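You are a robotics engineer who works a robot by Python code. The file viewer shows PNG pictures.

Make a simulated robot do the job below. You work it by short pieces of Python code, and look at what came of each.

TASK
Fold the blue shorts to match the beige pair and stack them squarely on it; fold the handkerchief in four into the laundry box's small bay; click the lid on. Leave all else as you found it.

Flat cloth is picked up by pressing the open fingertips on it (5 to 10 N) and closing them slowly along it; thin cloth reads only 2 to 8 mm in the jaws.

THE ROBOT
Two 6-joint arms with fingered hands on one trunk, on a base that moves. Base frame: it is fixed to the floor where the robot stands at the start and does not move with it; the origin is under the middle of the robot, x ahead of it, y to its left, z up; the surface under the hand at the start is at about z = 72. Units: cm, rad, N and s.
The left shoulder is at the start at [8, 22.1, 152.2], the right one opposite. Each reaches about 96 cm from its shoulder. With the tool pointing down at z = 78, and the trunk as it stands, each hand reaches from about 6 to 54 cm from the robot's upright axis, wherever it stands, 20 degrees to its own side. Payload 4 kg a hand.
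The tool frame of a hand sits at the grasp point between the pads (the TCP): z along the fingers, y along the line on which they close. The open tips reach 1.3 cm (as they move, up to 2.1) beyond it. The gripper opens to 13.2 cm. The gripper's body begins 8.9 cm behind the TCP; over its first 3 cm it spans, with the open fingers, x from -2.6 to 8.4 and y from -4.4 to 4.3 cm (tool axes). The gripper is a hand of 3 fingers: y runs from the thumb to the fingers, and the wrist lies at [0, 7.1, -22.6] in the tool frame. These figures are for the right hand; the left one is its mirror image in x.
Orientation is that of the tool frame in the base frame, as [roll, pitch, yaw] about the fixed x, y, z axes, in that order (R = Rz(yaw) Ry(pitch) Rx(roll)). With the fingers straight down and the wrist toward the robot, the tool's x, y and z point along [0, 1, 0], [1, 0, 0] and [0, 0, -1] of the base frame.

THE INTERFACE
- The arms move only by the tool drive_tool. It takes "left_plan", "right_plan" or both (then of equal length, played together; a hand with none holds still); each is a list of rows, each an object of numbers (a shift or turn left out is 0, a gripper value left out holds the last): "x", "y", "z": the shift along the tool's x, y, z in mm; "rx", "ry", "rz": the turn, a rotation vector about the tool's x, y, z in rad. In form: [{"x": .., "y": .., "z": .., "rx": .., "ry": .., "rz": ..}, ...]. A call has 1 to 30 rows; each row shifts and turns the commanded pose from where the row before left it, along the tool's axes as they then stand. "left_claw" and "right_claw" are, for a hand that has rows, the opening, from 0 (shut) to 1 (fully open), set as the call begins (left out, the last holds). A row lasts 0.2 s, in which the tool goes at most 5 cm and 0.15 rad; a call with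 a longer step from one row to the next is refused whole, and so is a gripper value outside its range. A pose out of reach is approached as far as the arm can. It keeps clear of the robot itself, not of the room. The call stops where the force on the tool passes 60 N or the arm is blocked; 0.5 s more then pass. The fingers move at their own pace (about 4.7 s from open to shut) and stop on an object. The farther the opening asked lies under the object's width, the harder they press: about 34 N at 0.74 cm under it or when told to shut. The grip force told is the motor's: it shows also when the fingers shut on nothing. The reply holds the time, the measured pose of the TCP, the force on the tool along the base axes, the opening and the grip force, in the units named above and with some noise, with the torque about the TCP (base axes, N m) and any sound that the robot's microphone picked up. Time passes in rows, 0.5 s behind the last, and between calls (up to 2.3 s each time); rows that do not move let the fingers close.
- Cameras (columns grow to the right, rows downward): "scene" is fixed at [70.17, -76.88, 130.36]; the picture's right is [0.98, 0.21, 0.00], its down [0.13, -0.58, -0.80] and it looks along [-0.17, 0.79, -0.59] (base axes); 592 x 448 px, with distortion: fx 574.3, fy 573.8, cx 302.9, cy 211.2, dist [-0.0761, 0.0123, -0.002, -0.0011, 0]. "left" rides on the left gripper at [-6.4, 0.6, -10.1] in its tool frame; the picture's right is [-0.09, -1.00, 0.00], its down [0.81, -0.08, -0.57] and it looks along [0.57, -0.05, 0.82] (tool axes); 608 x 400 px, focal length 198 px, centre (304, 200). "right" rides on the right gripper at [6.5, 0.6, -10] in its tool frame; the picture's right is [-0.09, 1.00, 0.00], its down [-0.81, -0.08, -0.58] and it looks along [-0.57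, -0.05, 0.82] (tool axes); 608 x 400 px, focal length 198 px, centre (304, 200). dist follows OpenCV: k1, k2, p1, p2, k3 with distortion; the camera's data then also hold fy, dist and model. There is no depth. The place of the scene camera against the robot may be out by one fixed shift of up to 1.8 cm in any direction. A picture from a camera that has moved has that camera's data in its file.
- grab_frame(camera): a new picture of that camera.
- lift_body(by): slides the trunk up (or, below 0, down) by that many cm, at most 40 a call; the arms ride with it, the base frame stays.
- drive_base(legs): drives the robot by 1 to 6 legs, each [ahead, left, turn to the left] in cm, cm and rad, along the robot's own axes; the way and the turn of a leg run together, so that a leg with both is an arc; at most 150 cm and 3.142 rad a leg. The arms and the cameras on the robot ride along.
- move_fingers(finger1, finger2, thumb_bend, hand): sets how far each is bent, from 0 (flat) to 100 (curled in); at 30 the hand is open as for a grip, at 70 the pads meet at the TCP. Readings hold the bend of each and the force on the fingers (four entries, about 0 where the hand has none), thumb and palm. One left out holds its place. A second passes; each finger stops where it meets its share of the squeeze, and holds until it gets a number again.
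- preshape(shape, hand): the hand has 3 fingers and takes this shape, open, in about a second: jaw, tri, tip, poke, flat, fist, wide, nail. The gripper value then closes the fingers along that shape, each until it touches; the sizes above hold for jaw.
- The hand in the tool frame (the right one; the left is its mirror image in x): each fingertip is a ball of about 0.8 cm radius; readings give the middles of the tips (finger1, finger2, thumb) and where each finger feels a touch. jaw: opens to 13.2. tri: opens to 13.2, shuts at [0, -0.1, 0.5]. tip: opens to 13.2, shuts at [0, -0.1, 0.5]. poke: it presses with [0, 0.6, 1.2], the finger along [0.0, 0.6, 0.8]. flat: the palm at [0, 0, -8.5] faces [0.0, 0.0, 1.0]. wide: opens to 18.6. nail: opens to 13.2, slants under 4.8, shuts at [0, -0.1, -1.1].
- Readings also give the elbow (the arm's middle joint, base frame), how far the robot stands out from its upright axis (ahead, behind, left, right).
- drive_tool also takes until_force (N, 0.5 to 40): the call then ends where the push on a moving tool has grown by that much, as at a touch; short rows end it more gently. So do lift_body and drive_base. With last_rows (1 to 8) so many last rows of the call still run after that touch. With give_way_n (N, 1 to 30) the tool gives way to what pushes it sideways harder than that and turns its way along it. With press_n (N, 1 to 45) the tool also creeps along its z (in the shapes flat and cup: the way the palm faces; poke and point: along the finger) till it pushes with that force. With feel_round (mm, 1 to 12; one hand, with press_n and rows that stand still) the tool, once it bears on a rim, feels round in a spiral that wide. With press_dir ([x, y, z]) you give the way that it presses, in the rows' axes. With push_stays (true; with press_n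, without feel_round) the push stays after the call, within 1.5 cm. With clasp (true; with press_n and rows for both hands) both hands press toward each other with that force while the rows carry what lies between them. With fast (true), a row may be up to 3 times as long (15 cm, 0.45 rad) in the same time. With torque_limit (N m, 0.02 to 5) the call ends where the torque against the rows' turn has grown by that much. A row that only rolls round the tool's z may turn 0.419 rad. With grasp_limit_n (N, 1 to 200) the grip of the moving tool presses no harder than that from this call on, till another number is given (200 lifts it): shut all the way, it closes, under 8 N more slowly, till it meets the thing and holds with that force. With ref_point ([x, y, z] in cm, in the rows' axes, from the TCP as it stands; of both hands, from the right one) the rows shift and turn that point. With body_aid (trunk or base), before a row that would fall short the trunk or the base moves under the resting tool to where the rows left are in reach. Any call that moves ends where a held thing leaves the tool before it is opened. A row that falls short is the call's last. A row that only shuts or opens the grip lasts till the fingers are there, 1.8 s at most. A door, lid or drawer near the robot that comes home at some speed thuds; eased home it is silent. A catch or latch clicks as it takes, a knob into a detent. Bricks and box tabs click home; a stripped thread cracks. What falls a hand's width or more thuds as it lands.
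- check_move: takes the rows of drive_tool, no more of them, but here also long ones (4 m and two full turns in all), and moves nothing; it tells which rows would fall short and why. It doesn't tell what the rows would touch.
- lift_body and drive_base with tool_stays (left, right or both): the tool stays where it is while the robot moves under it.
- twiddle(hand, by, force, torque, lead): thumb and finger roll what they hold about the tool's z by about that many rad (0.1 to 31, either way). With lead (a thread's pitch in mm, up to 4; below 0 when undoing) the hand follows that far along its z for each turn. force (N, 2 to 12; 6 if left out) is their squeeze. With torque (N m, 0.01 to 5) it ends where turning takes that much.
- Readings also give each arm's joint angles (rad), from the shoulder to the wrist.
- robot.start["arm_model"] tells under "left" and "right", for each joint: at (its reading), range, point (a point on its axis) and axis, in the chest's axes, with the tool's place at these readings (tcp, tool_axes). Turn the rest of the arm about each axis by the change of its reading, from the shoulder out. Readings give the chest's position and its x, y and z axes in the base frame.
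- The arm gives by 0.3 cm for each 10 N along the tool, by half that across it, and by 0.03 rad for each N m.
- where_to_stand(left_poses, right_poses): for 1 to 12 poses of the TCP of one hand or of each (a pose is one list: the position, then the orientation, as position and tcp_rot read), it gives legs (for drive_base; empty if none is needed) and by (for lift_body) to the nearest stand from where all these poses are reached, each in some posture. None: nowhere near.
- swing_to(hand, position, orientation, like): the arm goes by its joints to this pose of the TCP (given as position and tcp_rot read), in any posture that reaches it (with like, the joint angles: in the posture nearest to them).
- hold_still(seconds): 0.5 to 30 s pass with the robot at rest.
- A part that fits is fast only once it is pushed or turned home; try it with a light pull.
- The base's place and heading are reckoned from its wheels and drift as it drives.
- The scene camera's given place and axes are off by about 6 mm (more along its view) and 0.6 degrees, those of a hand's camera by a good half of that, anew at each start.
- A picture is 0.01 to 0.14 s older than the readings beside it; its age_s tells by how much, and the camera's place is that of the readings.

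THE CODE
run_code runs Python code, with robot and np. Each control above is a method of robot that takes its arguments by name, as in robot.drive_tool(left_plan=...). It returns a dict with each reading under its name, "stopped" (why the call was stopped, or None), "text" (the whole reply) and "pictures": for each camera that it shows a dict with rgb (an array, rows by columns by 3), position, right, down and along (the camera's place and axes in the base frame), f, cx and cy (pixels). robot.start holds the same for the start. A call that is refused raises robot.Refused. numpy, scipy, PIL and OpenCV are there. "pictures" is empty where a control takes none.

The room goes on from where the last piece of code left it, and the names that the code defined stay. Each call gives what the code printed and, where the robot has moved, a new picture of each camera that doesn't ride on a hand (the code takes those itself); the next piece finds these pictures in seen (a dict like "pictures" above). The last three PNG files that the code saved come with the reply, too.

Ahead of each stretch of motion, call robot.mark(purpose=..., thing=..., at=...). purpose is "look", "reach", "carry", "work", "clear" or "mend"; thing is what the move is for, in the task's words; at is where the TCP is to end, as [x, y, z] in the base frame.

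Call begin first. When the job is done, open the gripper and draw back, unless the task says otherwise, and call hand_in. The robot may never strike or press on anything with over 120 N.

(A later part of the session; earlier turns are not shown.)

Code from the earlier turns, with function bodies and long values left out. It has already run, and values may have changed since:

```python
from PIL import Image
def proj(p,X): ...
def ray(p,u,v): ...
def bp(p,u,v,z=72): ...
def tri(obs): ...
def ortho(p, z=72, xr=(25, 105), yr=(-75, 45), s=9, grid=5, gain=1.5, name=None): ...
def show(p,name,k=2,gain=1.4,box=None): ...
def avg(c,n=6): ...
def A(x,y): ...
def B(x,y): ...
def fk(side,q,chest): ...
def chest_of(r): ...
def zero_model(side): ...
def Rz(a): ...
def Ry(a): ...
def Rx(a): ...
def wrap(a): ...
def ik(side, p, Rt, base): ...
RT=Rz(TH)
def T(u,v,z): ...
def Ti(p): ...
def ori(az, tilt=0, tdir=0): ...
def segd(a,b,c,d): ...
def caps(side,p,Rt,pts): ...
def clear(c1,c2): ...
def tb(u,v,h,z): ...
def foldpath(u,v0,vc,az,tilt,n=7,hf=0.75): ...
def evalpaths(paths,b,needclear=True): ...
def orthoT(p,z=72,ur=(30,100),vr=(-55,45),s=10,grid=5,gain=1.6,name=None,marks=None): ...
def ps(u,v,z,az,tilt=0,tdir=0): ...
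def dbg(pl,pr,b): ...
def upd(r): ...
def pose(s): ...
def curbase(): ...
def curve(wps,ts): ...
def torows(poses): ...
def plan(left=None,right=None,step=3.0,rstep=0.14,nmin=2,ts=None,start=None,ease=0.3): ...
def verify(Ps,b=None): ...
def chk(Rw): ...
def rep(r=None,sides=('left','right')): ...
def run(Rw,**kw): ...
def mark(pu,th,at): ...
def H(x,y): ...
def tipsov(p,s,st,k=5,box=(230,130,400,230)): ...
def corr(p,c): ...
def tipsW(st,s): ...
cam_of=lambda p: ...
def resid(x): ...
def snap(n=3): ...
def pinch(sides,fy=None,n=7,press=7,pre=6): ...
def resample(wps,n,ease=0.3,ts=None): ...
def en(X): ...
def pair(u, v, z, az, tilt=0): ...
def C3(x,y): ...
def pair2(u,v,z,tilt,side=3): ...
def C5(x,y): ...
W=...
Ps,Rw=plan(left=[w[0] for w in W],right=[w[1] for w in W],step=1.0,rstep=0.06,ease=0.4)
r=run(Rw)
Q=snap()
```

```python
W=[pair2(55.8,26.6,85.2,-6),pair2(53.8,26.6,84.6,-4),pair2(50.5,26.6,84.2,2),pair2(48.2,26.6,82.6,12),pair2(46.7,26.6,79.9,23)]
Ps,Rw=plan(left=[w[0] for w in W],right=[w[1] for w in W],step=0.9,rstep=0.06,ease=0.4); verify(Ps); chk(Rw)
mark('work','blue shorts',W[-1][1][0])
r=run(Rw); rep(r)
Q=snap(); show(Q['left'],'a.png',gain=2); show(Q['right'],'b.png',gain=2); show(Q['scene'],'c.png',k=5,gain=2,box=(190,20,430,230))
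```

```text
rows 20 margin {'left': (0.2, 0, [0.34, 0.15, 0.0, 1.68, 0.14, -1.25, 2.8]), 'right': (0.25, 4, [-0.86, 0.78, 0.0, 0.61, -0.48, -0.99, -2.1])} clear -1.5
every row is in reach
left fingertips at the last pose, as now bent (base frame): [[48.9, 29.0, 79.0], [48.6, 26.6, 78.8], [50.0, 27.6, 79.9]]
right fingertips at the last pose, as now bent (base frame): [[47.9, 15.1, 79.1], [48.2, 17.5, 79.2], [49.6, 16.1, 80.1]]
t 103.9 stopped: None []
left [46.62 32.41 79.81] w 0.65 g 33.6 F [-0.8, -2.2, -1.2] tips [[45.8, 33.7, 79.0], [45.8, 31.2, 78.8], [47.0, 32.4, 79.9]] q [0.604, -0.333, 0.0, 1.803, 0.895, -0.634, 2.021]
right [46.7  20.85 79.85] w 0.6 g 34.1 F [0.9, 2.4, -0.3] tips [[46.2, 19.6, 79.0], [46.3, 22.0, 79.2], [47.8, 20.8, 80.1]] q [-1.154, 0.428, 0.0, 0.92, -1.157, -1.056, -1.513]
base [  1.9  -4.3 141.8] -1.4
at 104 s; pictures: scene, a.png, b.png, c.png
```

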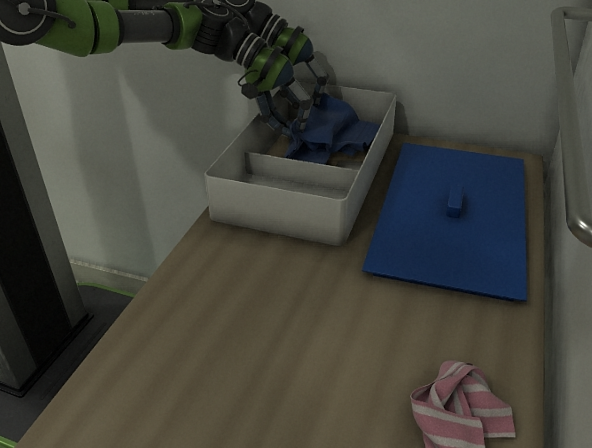

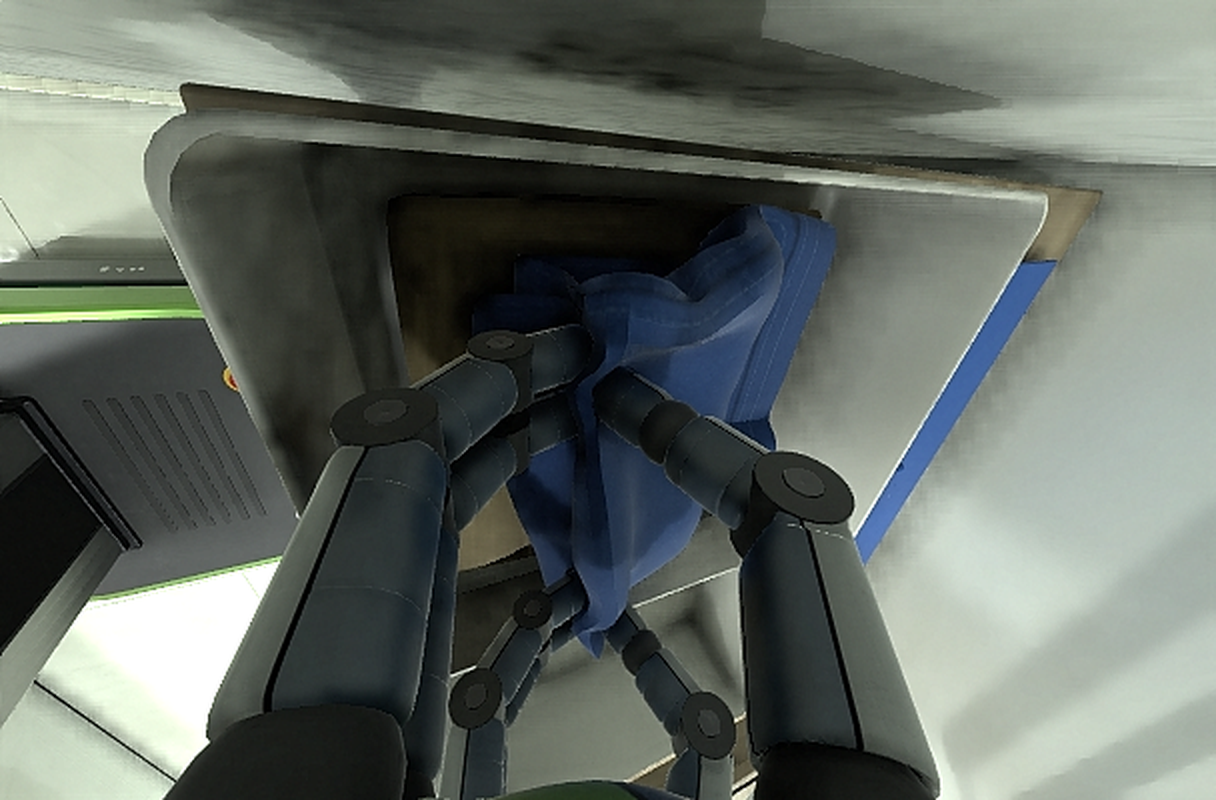

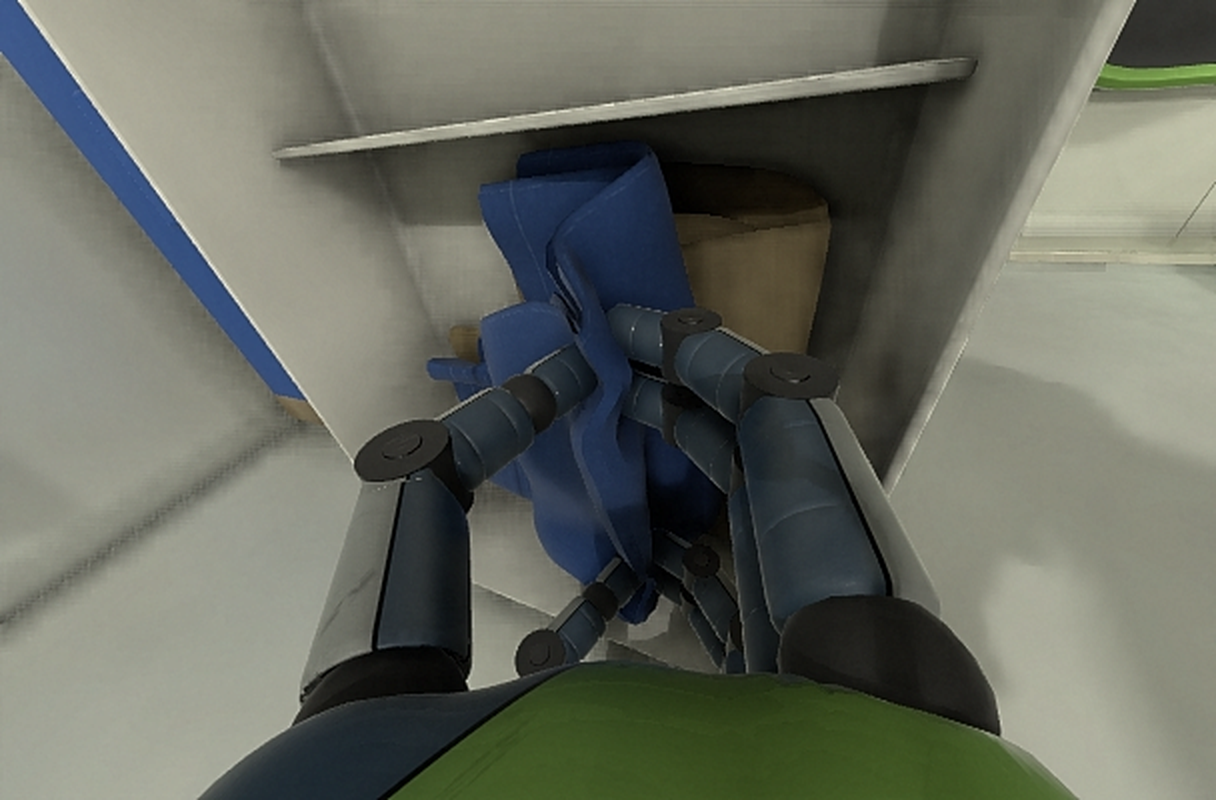

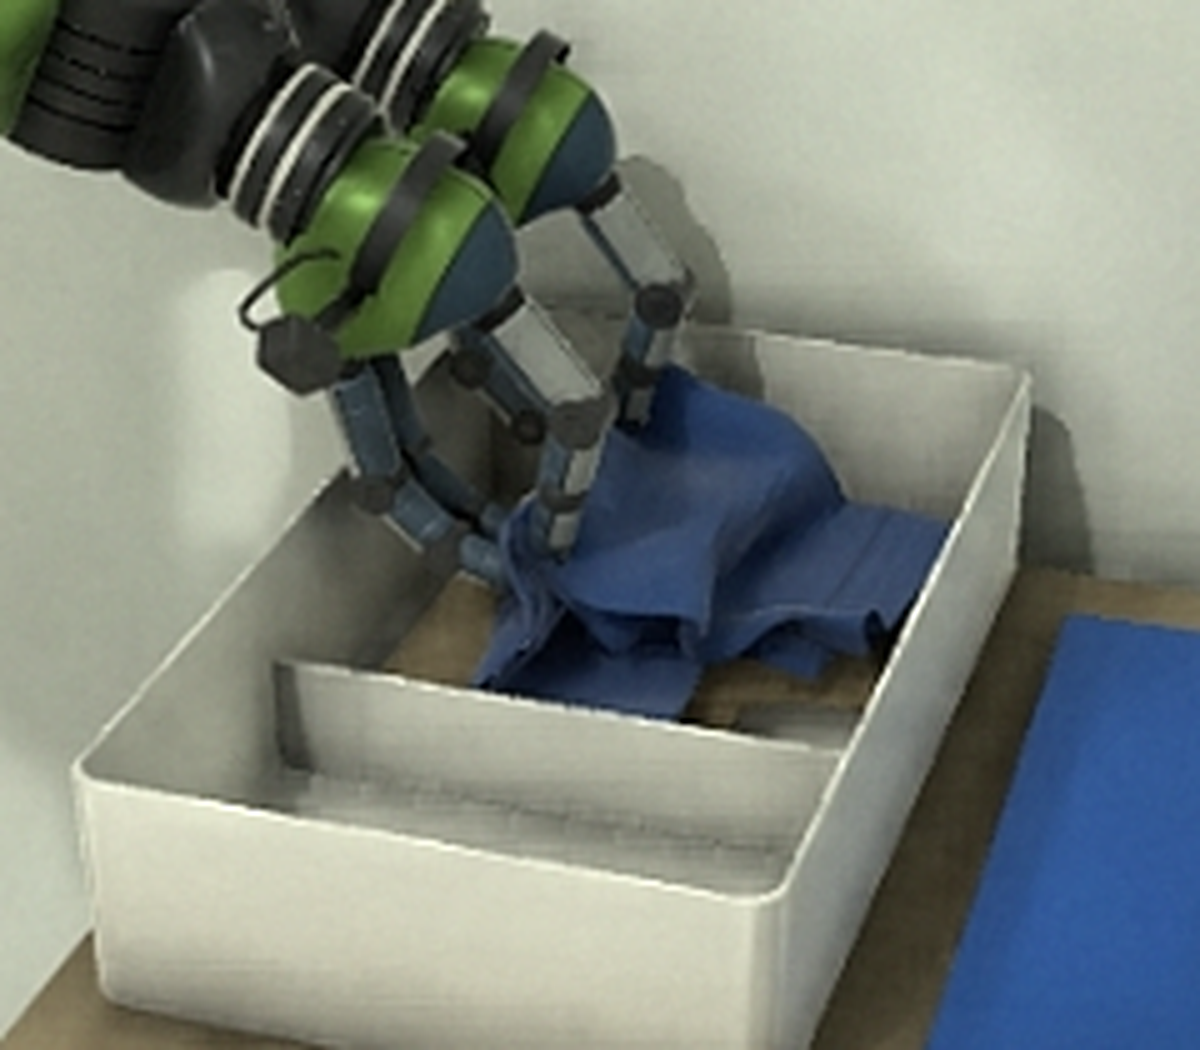

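```python
W=[pair2(45.8,26.6,80.5,15),pair2(44.6,26.6,80.7,7)]
Ps,Rw=plan(left=[w[0] for w in W],right=[w[1] for w in W],step=0.6,rstep=0.05,ease=0.4); verify(Ps)
mark('work','blue shorts',W[-1][1][0])
r=run(Rw); rep(r)
Q=snap(); show(Q['left'],'a.png',gain=2); show(Q['right'],'b.png',gain=2); show(Q['scene'],'c.png',k=5,gain=2,box=(190,20,430,230))
```

```text
rows 6 margin {'left': (0.53, 6, [0.53, -0.27, 0.0, 1.88, 0.43, -0.89, 2.47]), 'right': (0.55, 0, [-1.15, 0.43, 0.0, 0.91, -1.16, -1.05, -1.51])} clear -1.7
t 105.5 stopped: None []
left [44.66 32.39 80.71] w 0.65 g 34.0 F [0.5, -2.5, -1.5] tips [[43.7, 33.7, 80.2], [43.6, 31.2, 80.0], [45.1, 32.4, 80.7]] q [0.536, -0.269, 0.0, 1.883, 0.436, -0.895, 2.459]
right [44.59 20.76 80.74] w 0.6 g 33.6 F [0.6, 2.8, -0.2] tips [[43.9, 19.5, 80.1], [44.0, 22.0, 80.3], [45.7, 20.7, 80.7]] q [-1.094, 0.429, 0.0, 1.047, -0.778, -1.11, -1.819]
base [  1.9  -4.3 141.8] -1.4
at 106 s; pictures: scene, a.png, b.png, c.png
```

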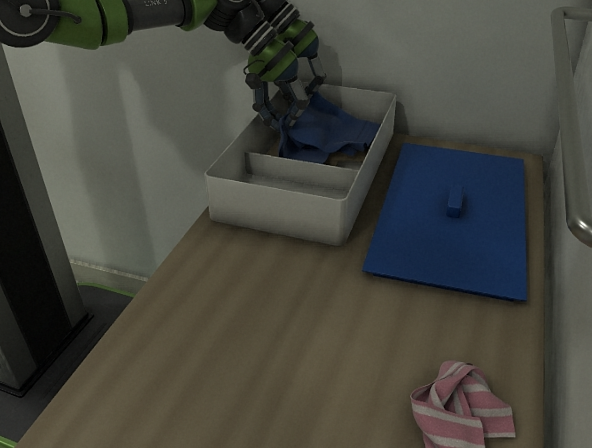

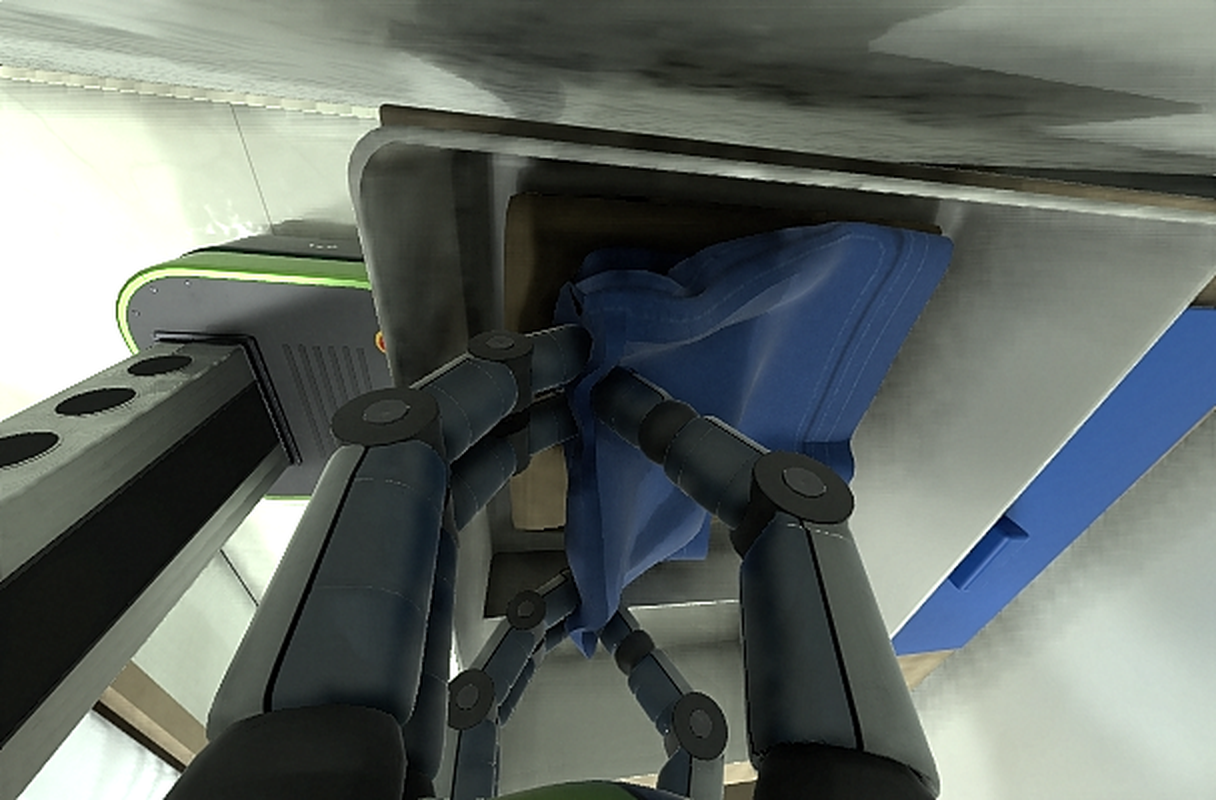

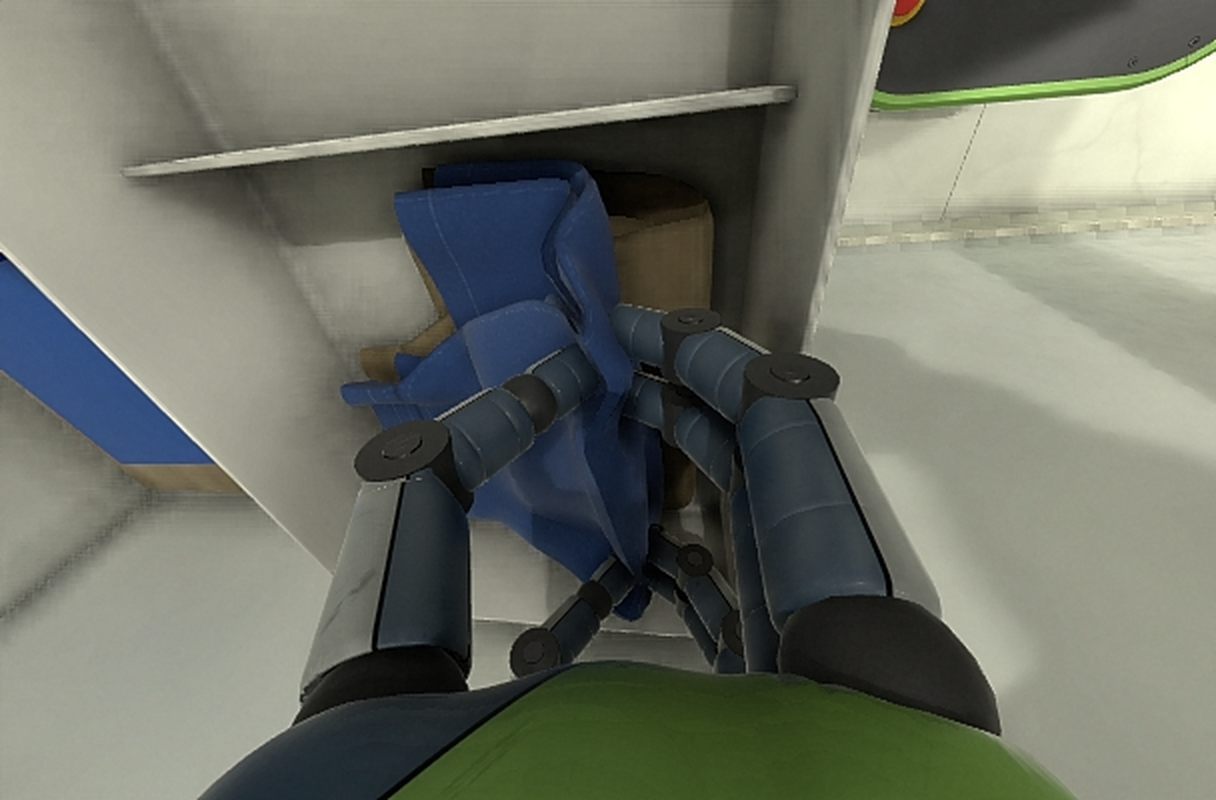

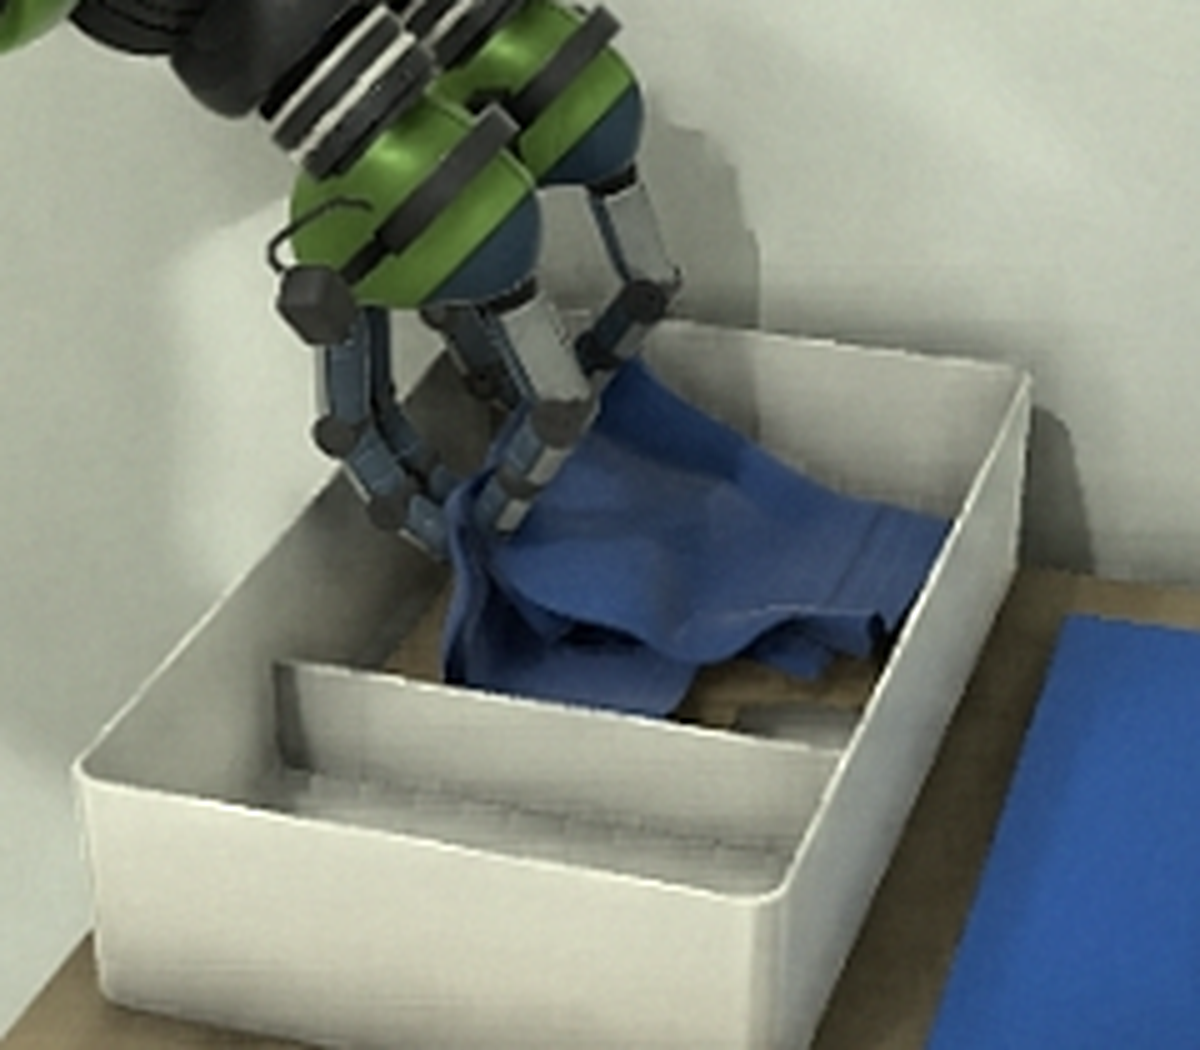

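```python
print('rim inner',[np.round(Ti(bp(Q['right'],*H(*uv),81.3)),2) for uv in [(868,60),(815,310)]],[np.round(Ti(bp(Q['left'],*H(*uv),81.3)),2) for uv in [(362,200),(385,350)]])
W=[pair2(44.5,26.6,79.3,-4),pair2(44.4,26.6,77.6,-13)]
Ps,Rw=plan(left=[w[0] for w in W],right=[w[1] for w in W],step=0.6,rstep=0.05,ease=0.4); verify(Ps)
mark('work','blue shorts',W[-1][1][0])
r=run(Rw); rep(r)
Q=snap(); show(Q['left'],'a.png',gain=2); show(Q['right'],'b.png',gain=2); show(Q['scene'],'c.png',k=5,gain=2,box=(190,20,430,230))
```

```text
rim inner [array([39.19, 13.79, 81.3 ]), array([39.07, 18.54, 81.3 ])] [array([39.19, 37.3 , 81.3 ]), array([38.97, 33.98, 81.3 ])]
rows 8 margin {'left': (0.3, 8, [0.42, -0.08, 0.0, 1.67, 0.15, -1.14, 2.7]), 'right': (0.33, 8, [-0.97, 0.62, 0.0, 0.69, -0.41, -1.02, -2.02])} clear -1.4
t 108.1 stopped: None []
left [44.45 32.38 77.65] w 0.65 g 34.3 F [0.9, -1.0, 1.2] tips [[43.3, 33.7, 77.5], [43.2, 31.1, 77.3], [44.7, 32.4, 77.5]] q [0.426, -0.084, 0.0, 1.684, 0.152, -1.15, 2.691]
right [44.45 20.85 77.59] w 0.62 g 33.7 F [0.9, -0.3, 1.2] tips [[43.6, 19.6, 77.2], [43.7, 22.1, 77.4], [45.4, 20.8, 77.3]] q [-0.97, 0.611, 0.0, 0.716, -0.408, -1.033, -2.021]
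base [  2.   -4.2 141.8] -1.4
at 108 s; pictures: scene, a.png, b.png, c.png
```

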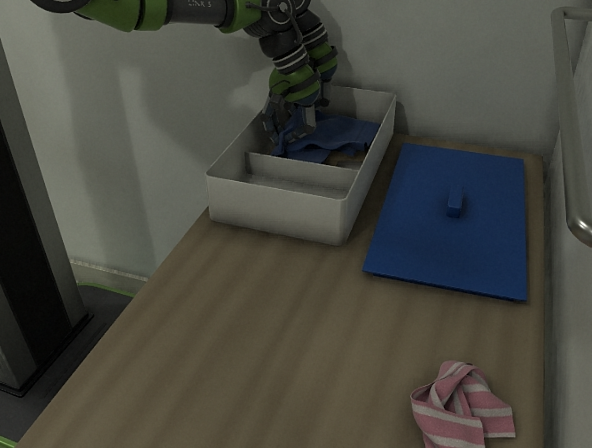

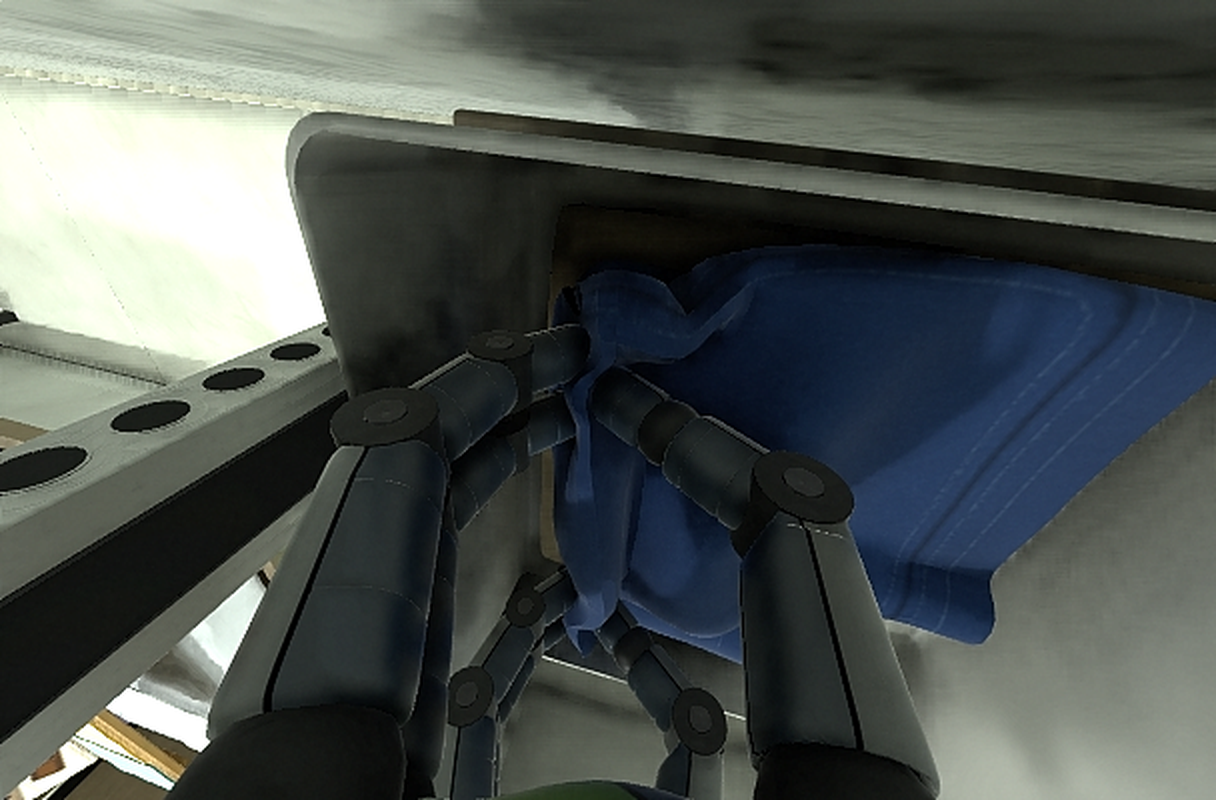

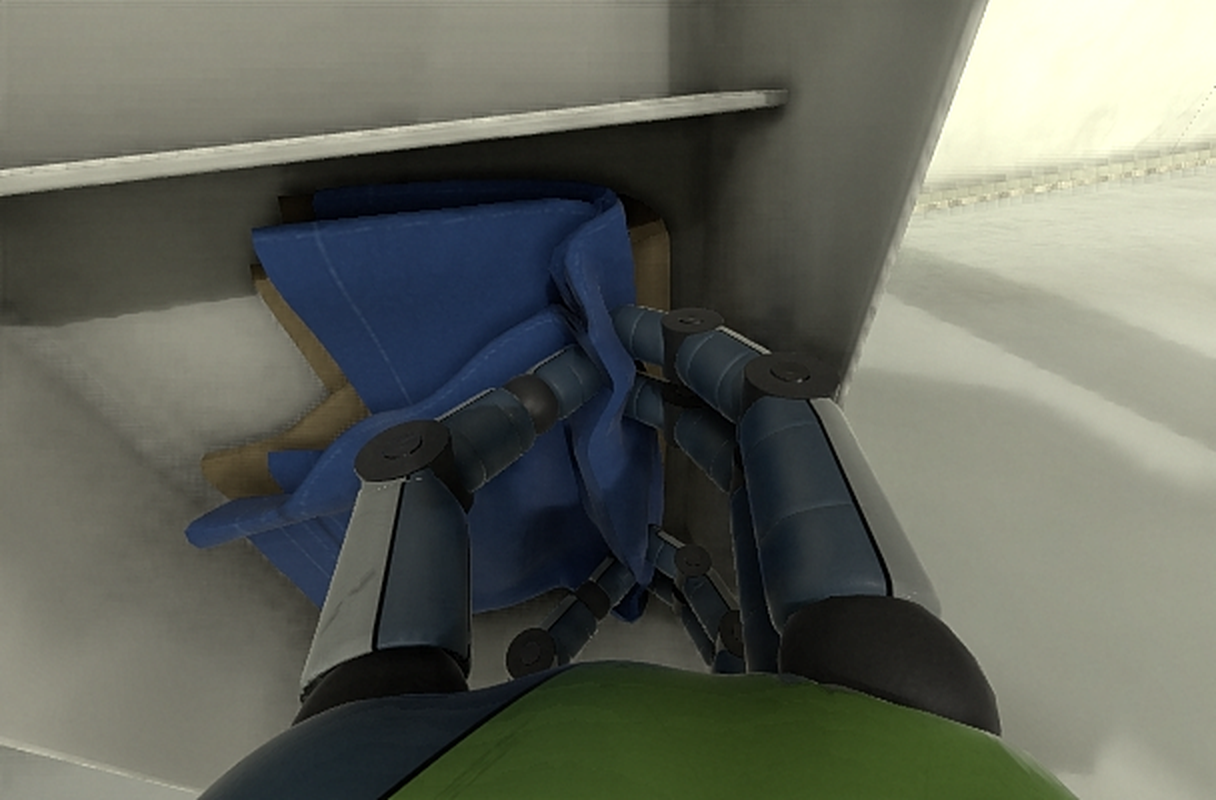

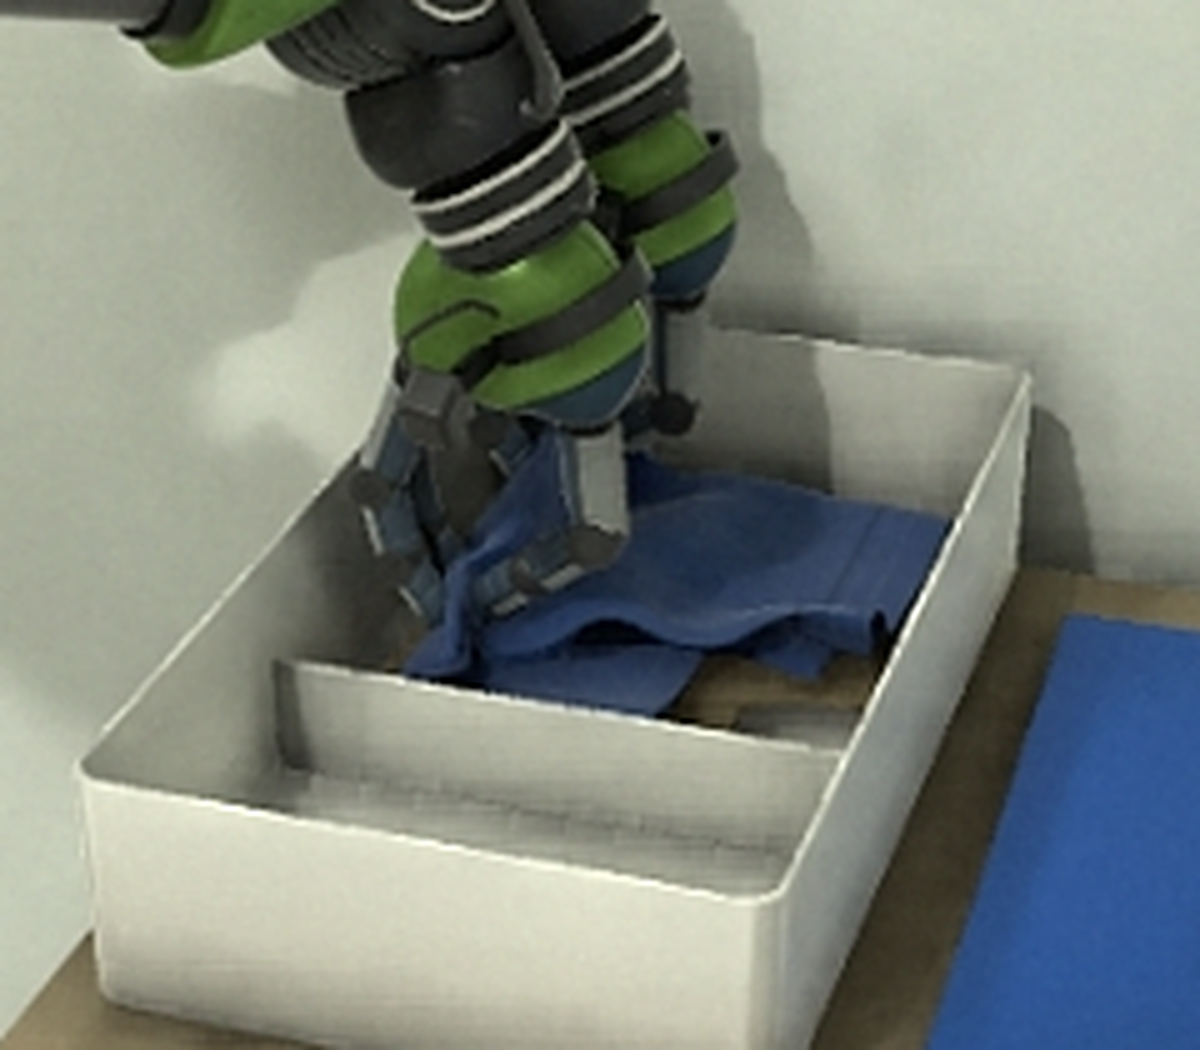

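```python
W=[pair2(44.7,26.6,77.7,-13),pair2(45.0,26.6,80,-13),pair2(46,26.4,84,-13)]
Ps,Rw=plan(left=[w[0] for w in W],right=[w[1] for w in W],step=1.5,ts=[0,3,6,9],nmin=10,ease=0); verify(Ps)
mark('clear','blue shorts',W[-1][1][0])
r=run(Rw,left_claw=2.1/13.2,right_claw=2.1/13.2); rep(r)
Q=snap(); show(Q['left'],'a.png',gain=2.2); show(Q['right'],'b.png',gain=2); show(Q['scene'],'c.png',k=5,gain=2,box=(190,20,430,230))
```

```text
rows 10 margin {'left': (0.25, 10, [0.4, -0.04, 0.0, 1.82, 0.13, -1.32, 2.75]), 'right': (0.33, 3, [-0.96, 0.62, 0.0, 0.69, -0.41, -1.02, -2.02])} clear -1.4
t 111.3 stopped: None []
left [45.94 32.18 83.9 ] w 2.1 g 0.0 F [1.0, 0.3, -0.4] tips [[44.0, 33.4, 83.9], [44.1, 30.9, 83.8], [47.8, 32.2, 83.2]] q [0.398, -0.047, 0.0, 1.829, 0.12, -1.325, 2.752]
right [45.97 20.59 83.96] w 1.98 g 0.1 F [1.0, -1.0, 0.1] tips [[43.9, 19.3, 83.7], [44.0, 21.8, 83.9], [47.7, 20.7, 83.1]] q [-0.946, 0.572, 0.0, 0.974, -0.358, -1.225, -2.145]
base [  2.   -4.3 141.8] -1.4
at 111 s; pictures: scene, a.png, b.png, c.png
```

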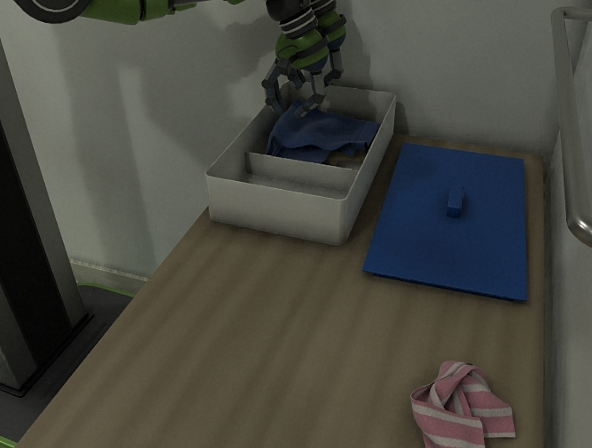

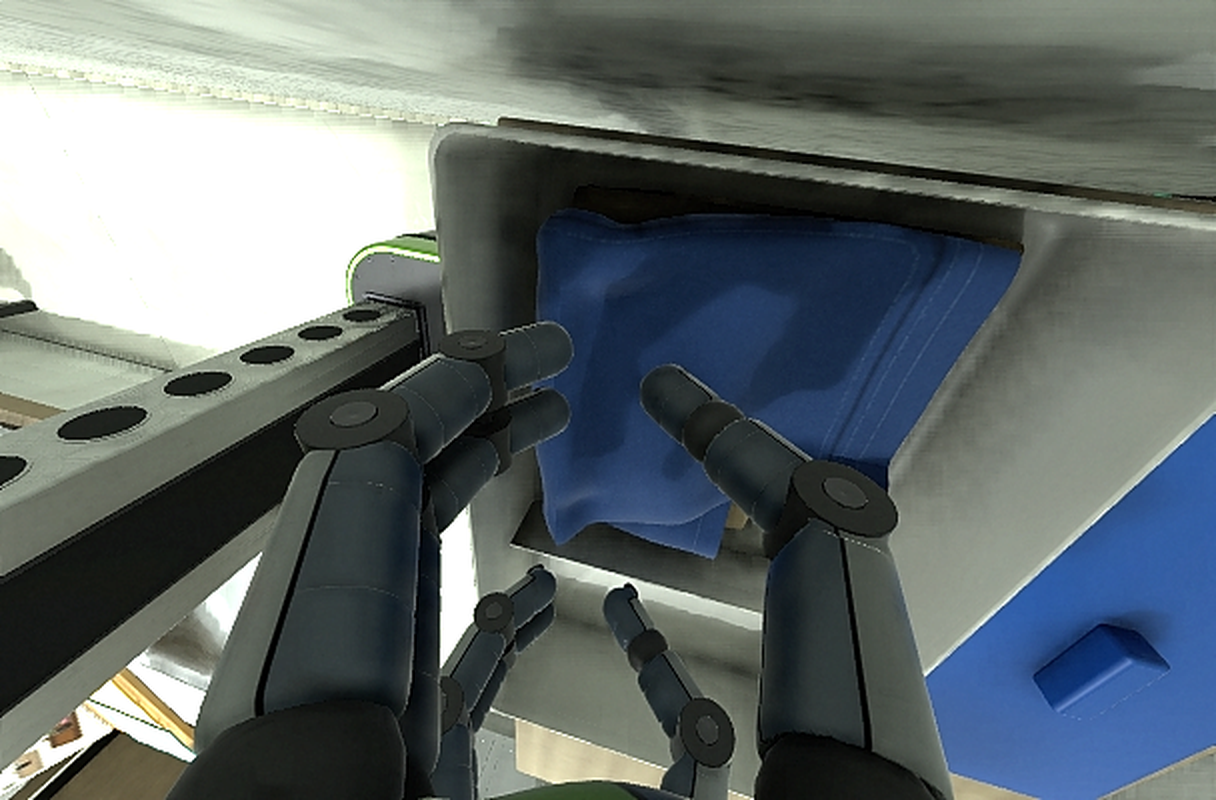

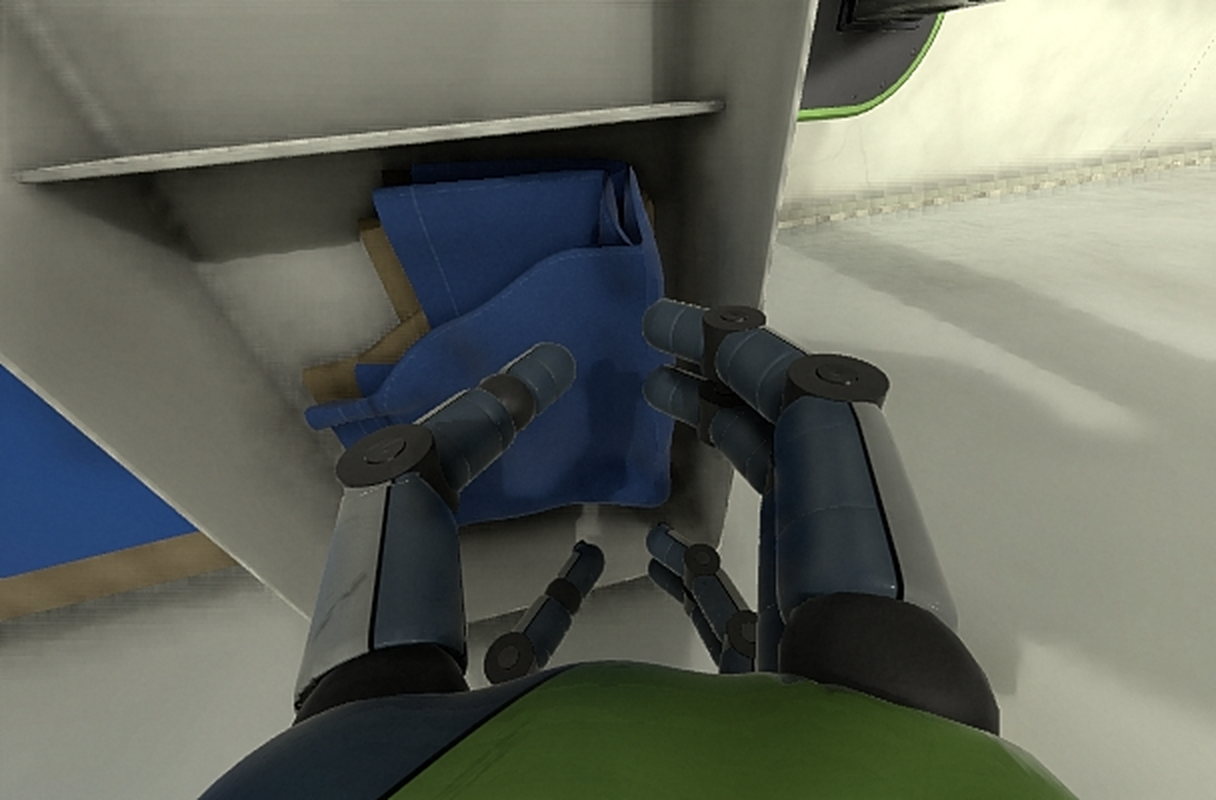

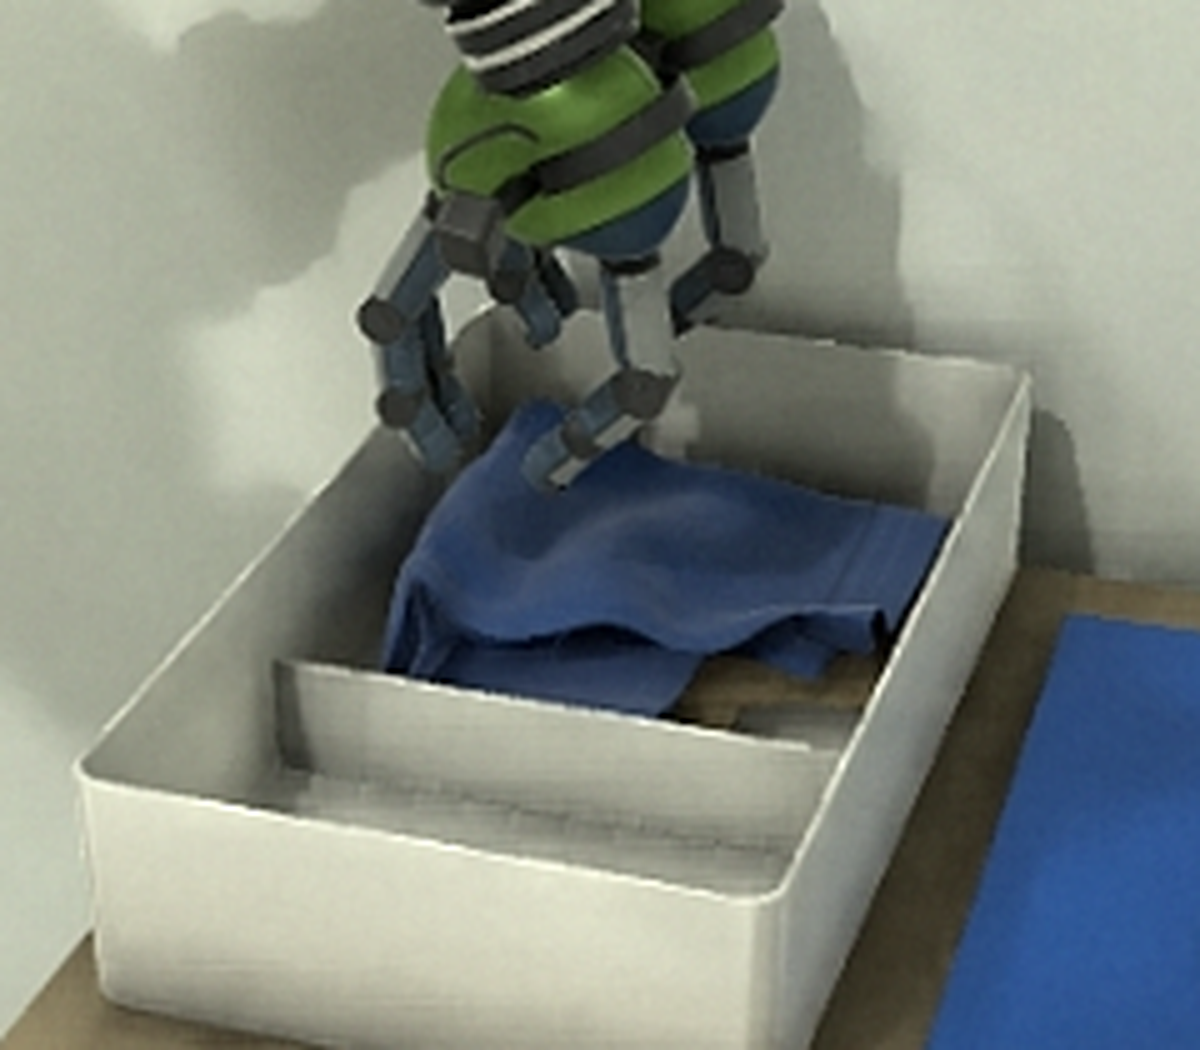

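```python
for nm,o in [('ridge +v',[(Q['left'],*H(548,215)),(Q['right'],*H(664,503))]),('ridge -v',[(Q['left'],*H(559,545)),(Q['right'],*H(639,245))]),('hem',[(Q['left'],*H(716,558)),(Q['right'],*H(374,190))]),('lid knob',[(Q['left'],*H(1128,625)),(Q['scene'],*H(927,372))])]:
    X,e=tri(o); print(nm,Ti(X),e)
Image.fromarray(np.hstack([orthoT(Q[s],z=75,ur=(35,67),vr=(8,42),s=20,grid=2,gain=2.4) for s in ('left','right')])).save('b.png')
```

```text
ridge +v [41.852 36.16  78.142] [array([-0.3, -0. ]), array([-0.2,  0. ])]
ridge -v [43.348 18.444 78.897] [array([ 0.3, -0. ]), array([ 0.5, -0. ])]
hem [53.154 16.074 74.892] [array([-0.3, -0.1]), array([-0.5,  0. ])]
lid knob [78.379 17.842 73.93 ] [array([13.6,  4.8]), array([-4.6,  3.3])]
at 111 s; pictures: b.png
```

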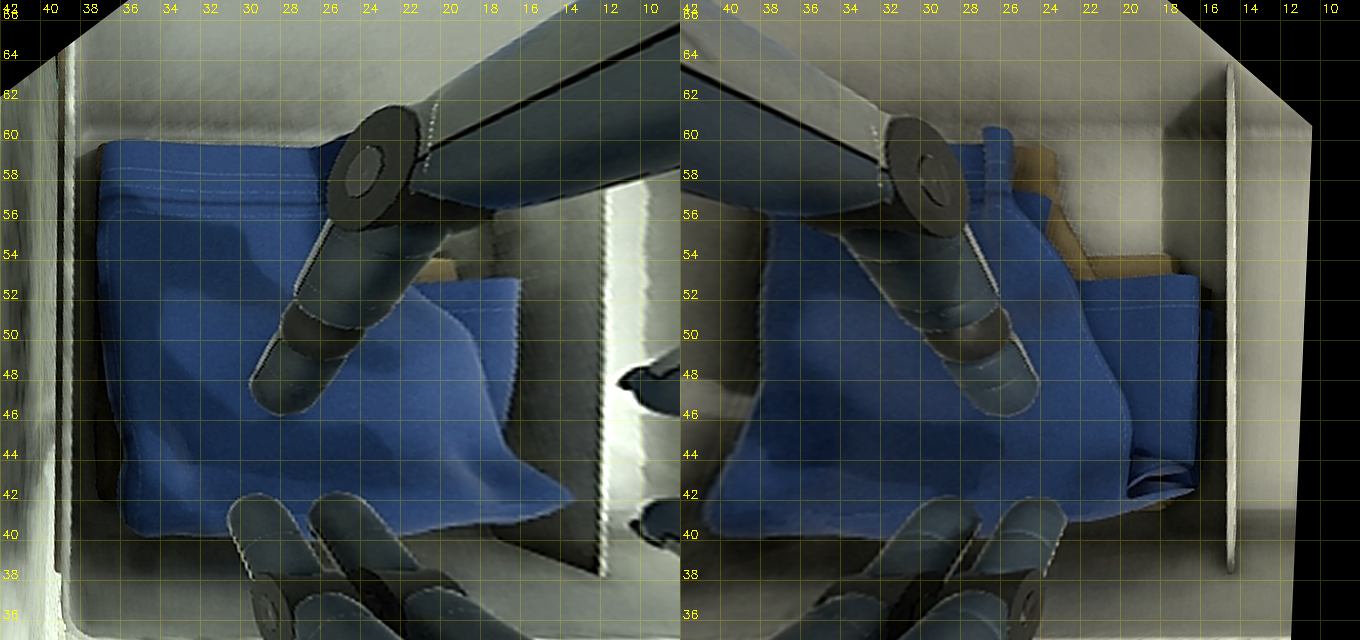

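```python
W=[pair2(46.2,26.5,81.5,-17),pair2(45.0,26.5,79.3,-20),pair2(43.8,26.5,77.9,-21),pair2(43.4,26.5,76.9,-21)]
Ps,Rw=plan(left=[w[0] for w in W],right=[w[1] for w in W],step=1.0,ease=0.3); verify(Ps)
mark('work','blue shorts',W[-1][1][0])
r=run(Rw,left_claw=0.02,right_claw=0.02); rep(r)
dn=lambda s:(pose(s)[1].T@np.array([0,0,-1.])).round(3).tolist()
print(dn('left'),dn('right'))
r=upd(robot.drive_tool(left_plan=[{}]*8,right_plan=[{}]*8,press_n=7,press_dir=[0,dn('left')[1],dn('left')[2]])); rep(r)
Q=snap(1); show(Q['scene'],'b.png',k=5,gain=2,box=(190,20,430,230))
W=[pair2(43.9,26.4,79,-20),pair2(47,25,85,-12)]
Ps,Rw=plan(left=[w[0] for w in W],right=[w[1] for w in W],step=2.5); verify(Ps)
mark('clear','blue shorts',W[-1][1][0])
r=run(Rw,left_claw=0.25,right_claw=0.25); rep(r)
Q=snap(); show(Q['scene'],'c.png',k=5,gain=2,box=(190,20,430,230))
Image.fromarray(np.vstack([np.array(Image.fromarray(np.clip(Q[s]['rgb']*2.2,0,255).astype(np.uint8)).crop((130,50,560,320)).resize((1075,675),Image.LANCZOS)) for s in ('left','right')])).save('a.png')
```

```text
rows 10 margin {'left': (0.23, 4, [0.38, 0.0, 0.0, 1.68, 0.09, -1.31, 2.77]), 'right': (0.12, 10, [-0.93, 0.72, 0.0, 0.48, -0.28, -0.98, -2.09])} clear -1.5
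t 113.9 stopped: None []
left [43.5  32.24 76.95] w 0.3 g 0.0 F [1.6, 0.4, 0.9] tips [[42.5, 33.5, 76.9], [42.5, 31.0, 76.7], [44.3, 32.3, 76.2]] q [0.4, -0.028, 0.0, 1.607, 0.084, -1.248, 2.747]
right [43.46 20.8  76.93] w 0.2 g 0.1 F [1.2, -1.0, 1.6] tips [[42.5, 19.6, 76.7], [42.4, 21.9, 76.9], [44.4, 20.9, 76.2]] q [-0.941, 0.71, 0.0, 0.515, -0.283, -0.995, -2.086]
base [  2.   -4.2 141.8] -1.4
[0.047, -0.353, 0.934] [0.051, -0.355, 0.933]
t 116.1 stopped: None []
left [43.4  32.24 76.22] w 0.15 g 2.5 F [0.6, -0.4, 3.0] tips [[42.9, 33.4, 76.1], [42.8, 31.0, 76.0], [43.8, 32.3, 75.8]] q [0.4, -0.026, 0.0, 1.583, 0.084, -1.227, 2.744]
right [43.49 20.87 76.31] w 0.28 g 0.1 F [0.7, -1.5, 4.8] tips [[42.5, 19.7, 76.1], [42.5, 22.0, 76.3], [44.2, 20.9, 75.7]] q [-0.941, 0.75, 0.0, 0.417, -0.293, -0.939, -2.065]
base [  2.   -4.3 141.8] -1.4
rows 5 margin {'left': (0.21, 5, [0.36, -0.04, 0.0, 1.84, 0.11, -1.33, 2.8]), 'right': (-0.0, 0, [-0.94, 0.77, 0.0, 0.36, -0.3, -0.91, -2.06])} clear -1.5
t 117.7 stopped: None []
left [47.08 30.78 85.  ] w 3.2 g 0.1 F [0.5, 0.0, -0.4] tips [[44.6, 32.0, 85.1], [44.6, 29.6, 85.0], [49.6, 30.9, 84.1]] q [0.358, -0.042, 0.0, 1.855, 0.112, -1.33, 2.793]
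right [46.94 19.16 84.89] w 3.42 g 0.1 F [-0.2, -0.5, -0.3] tips [[44.4, 18.0, 84.9], [44.5, 20.4, 85.0], [49.4, 19.3, 84.0]] q [-0.923, 0.545, 0.0, 1.047, -0.363, -1.258, -2.176]
base [  2.   -4.3 141.8] -1.4
at 118 s; pictures: scene, b.png, c.png, a.png
```

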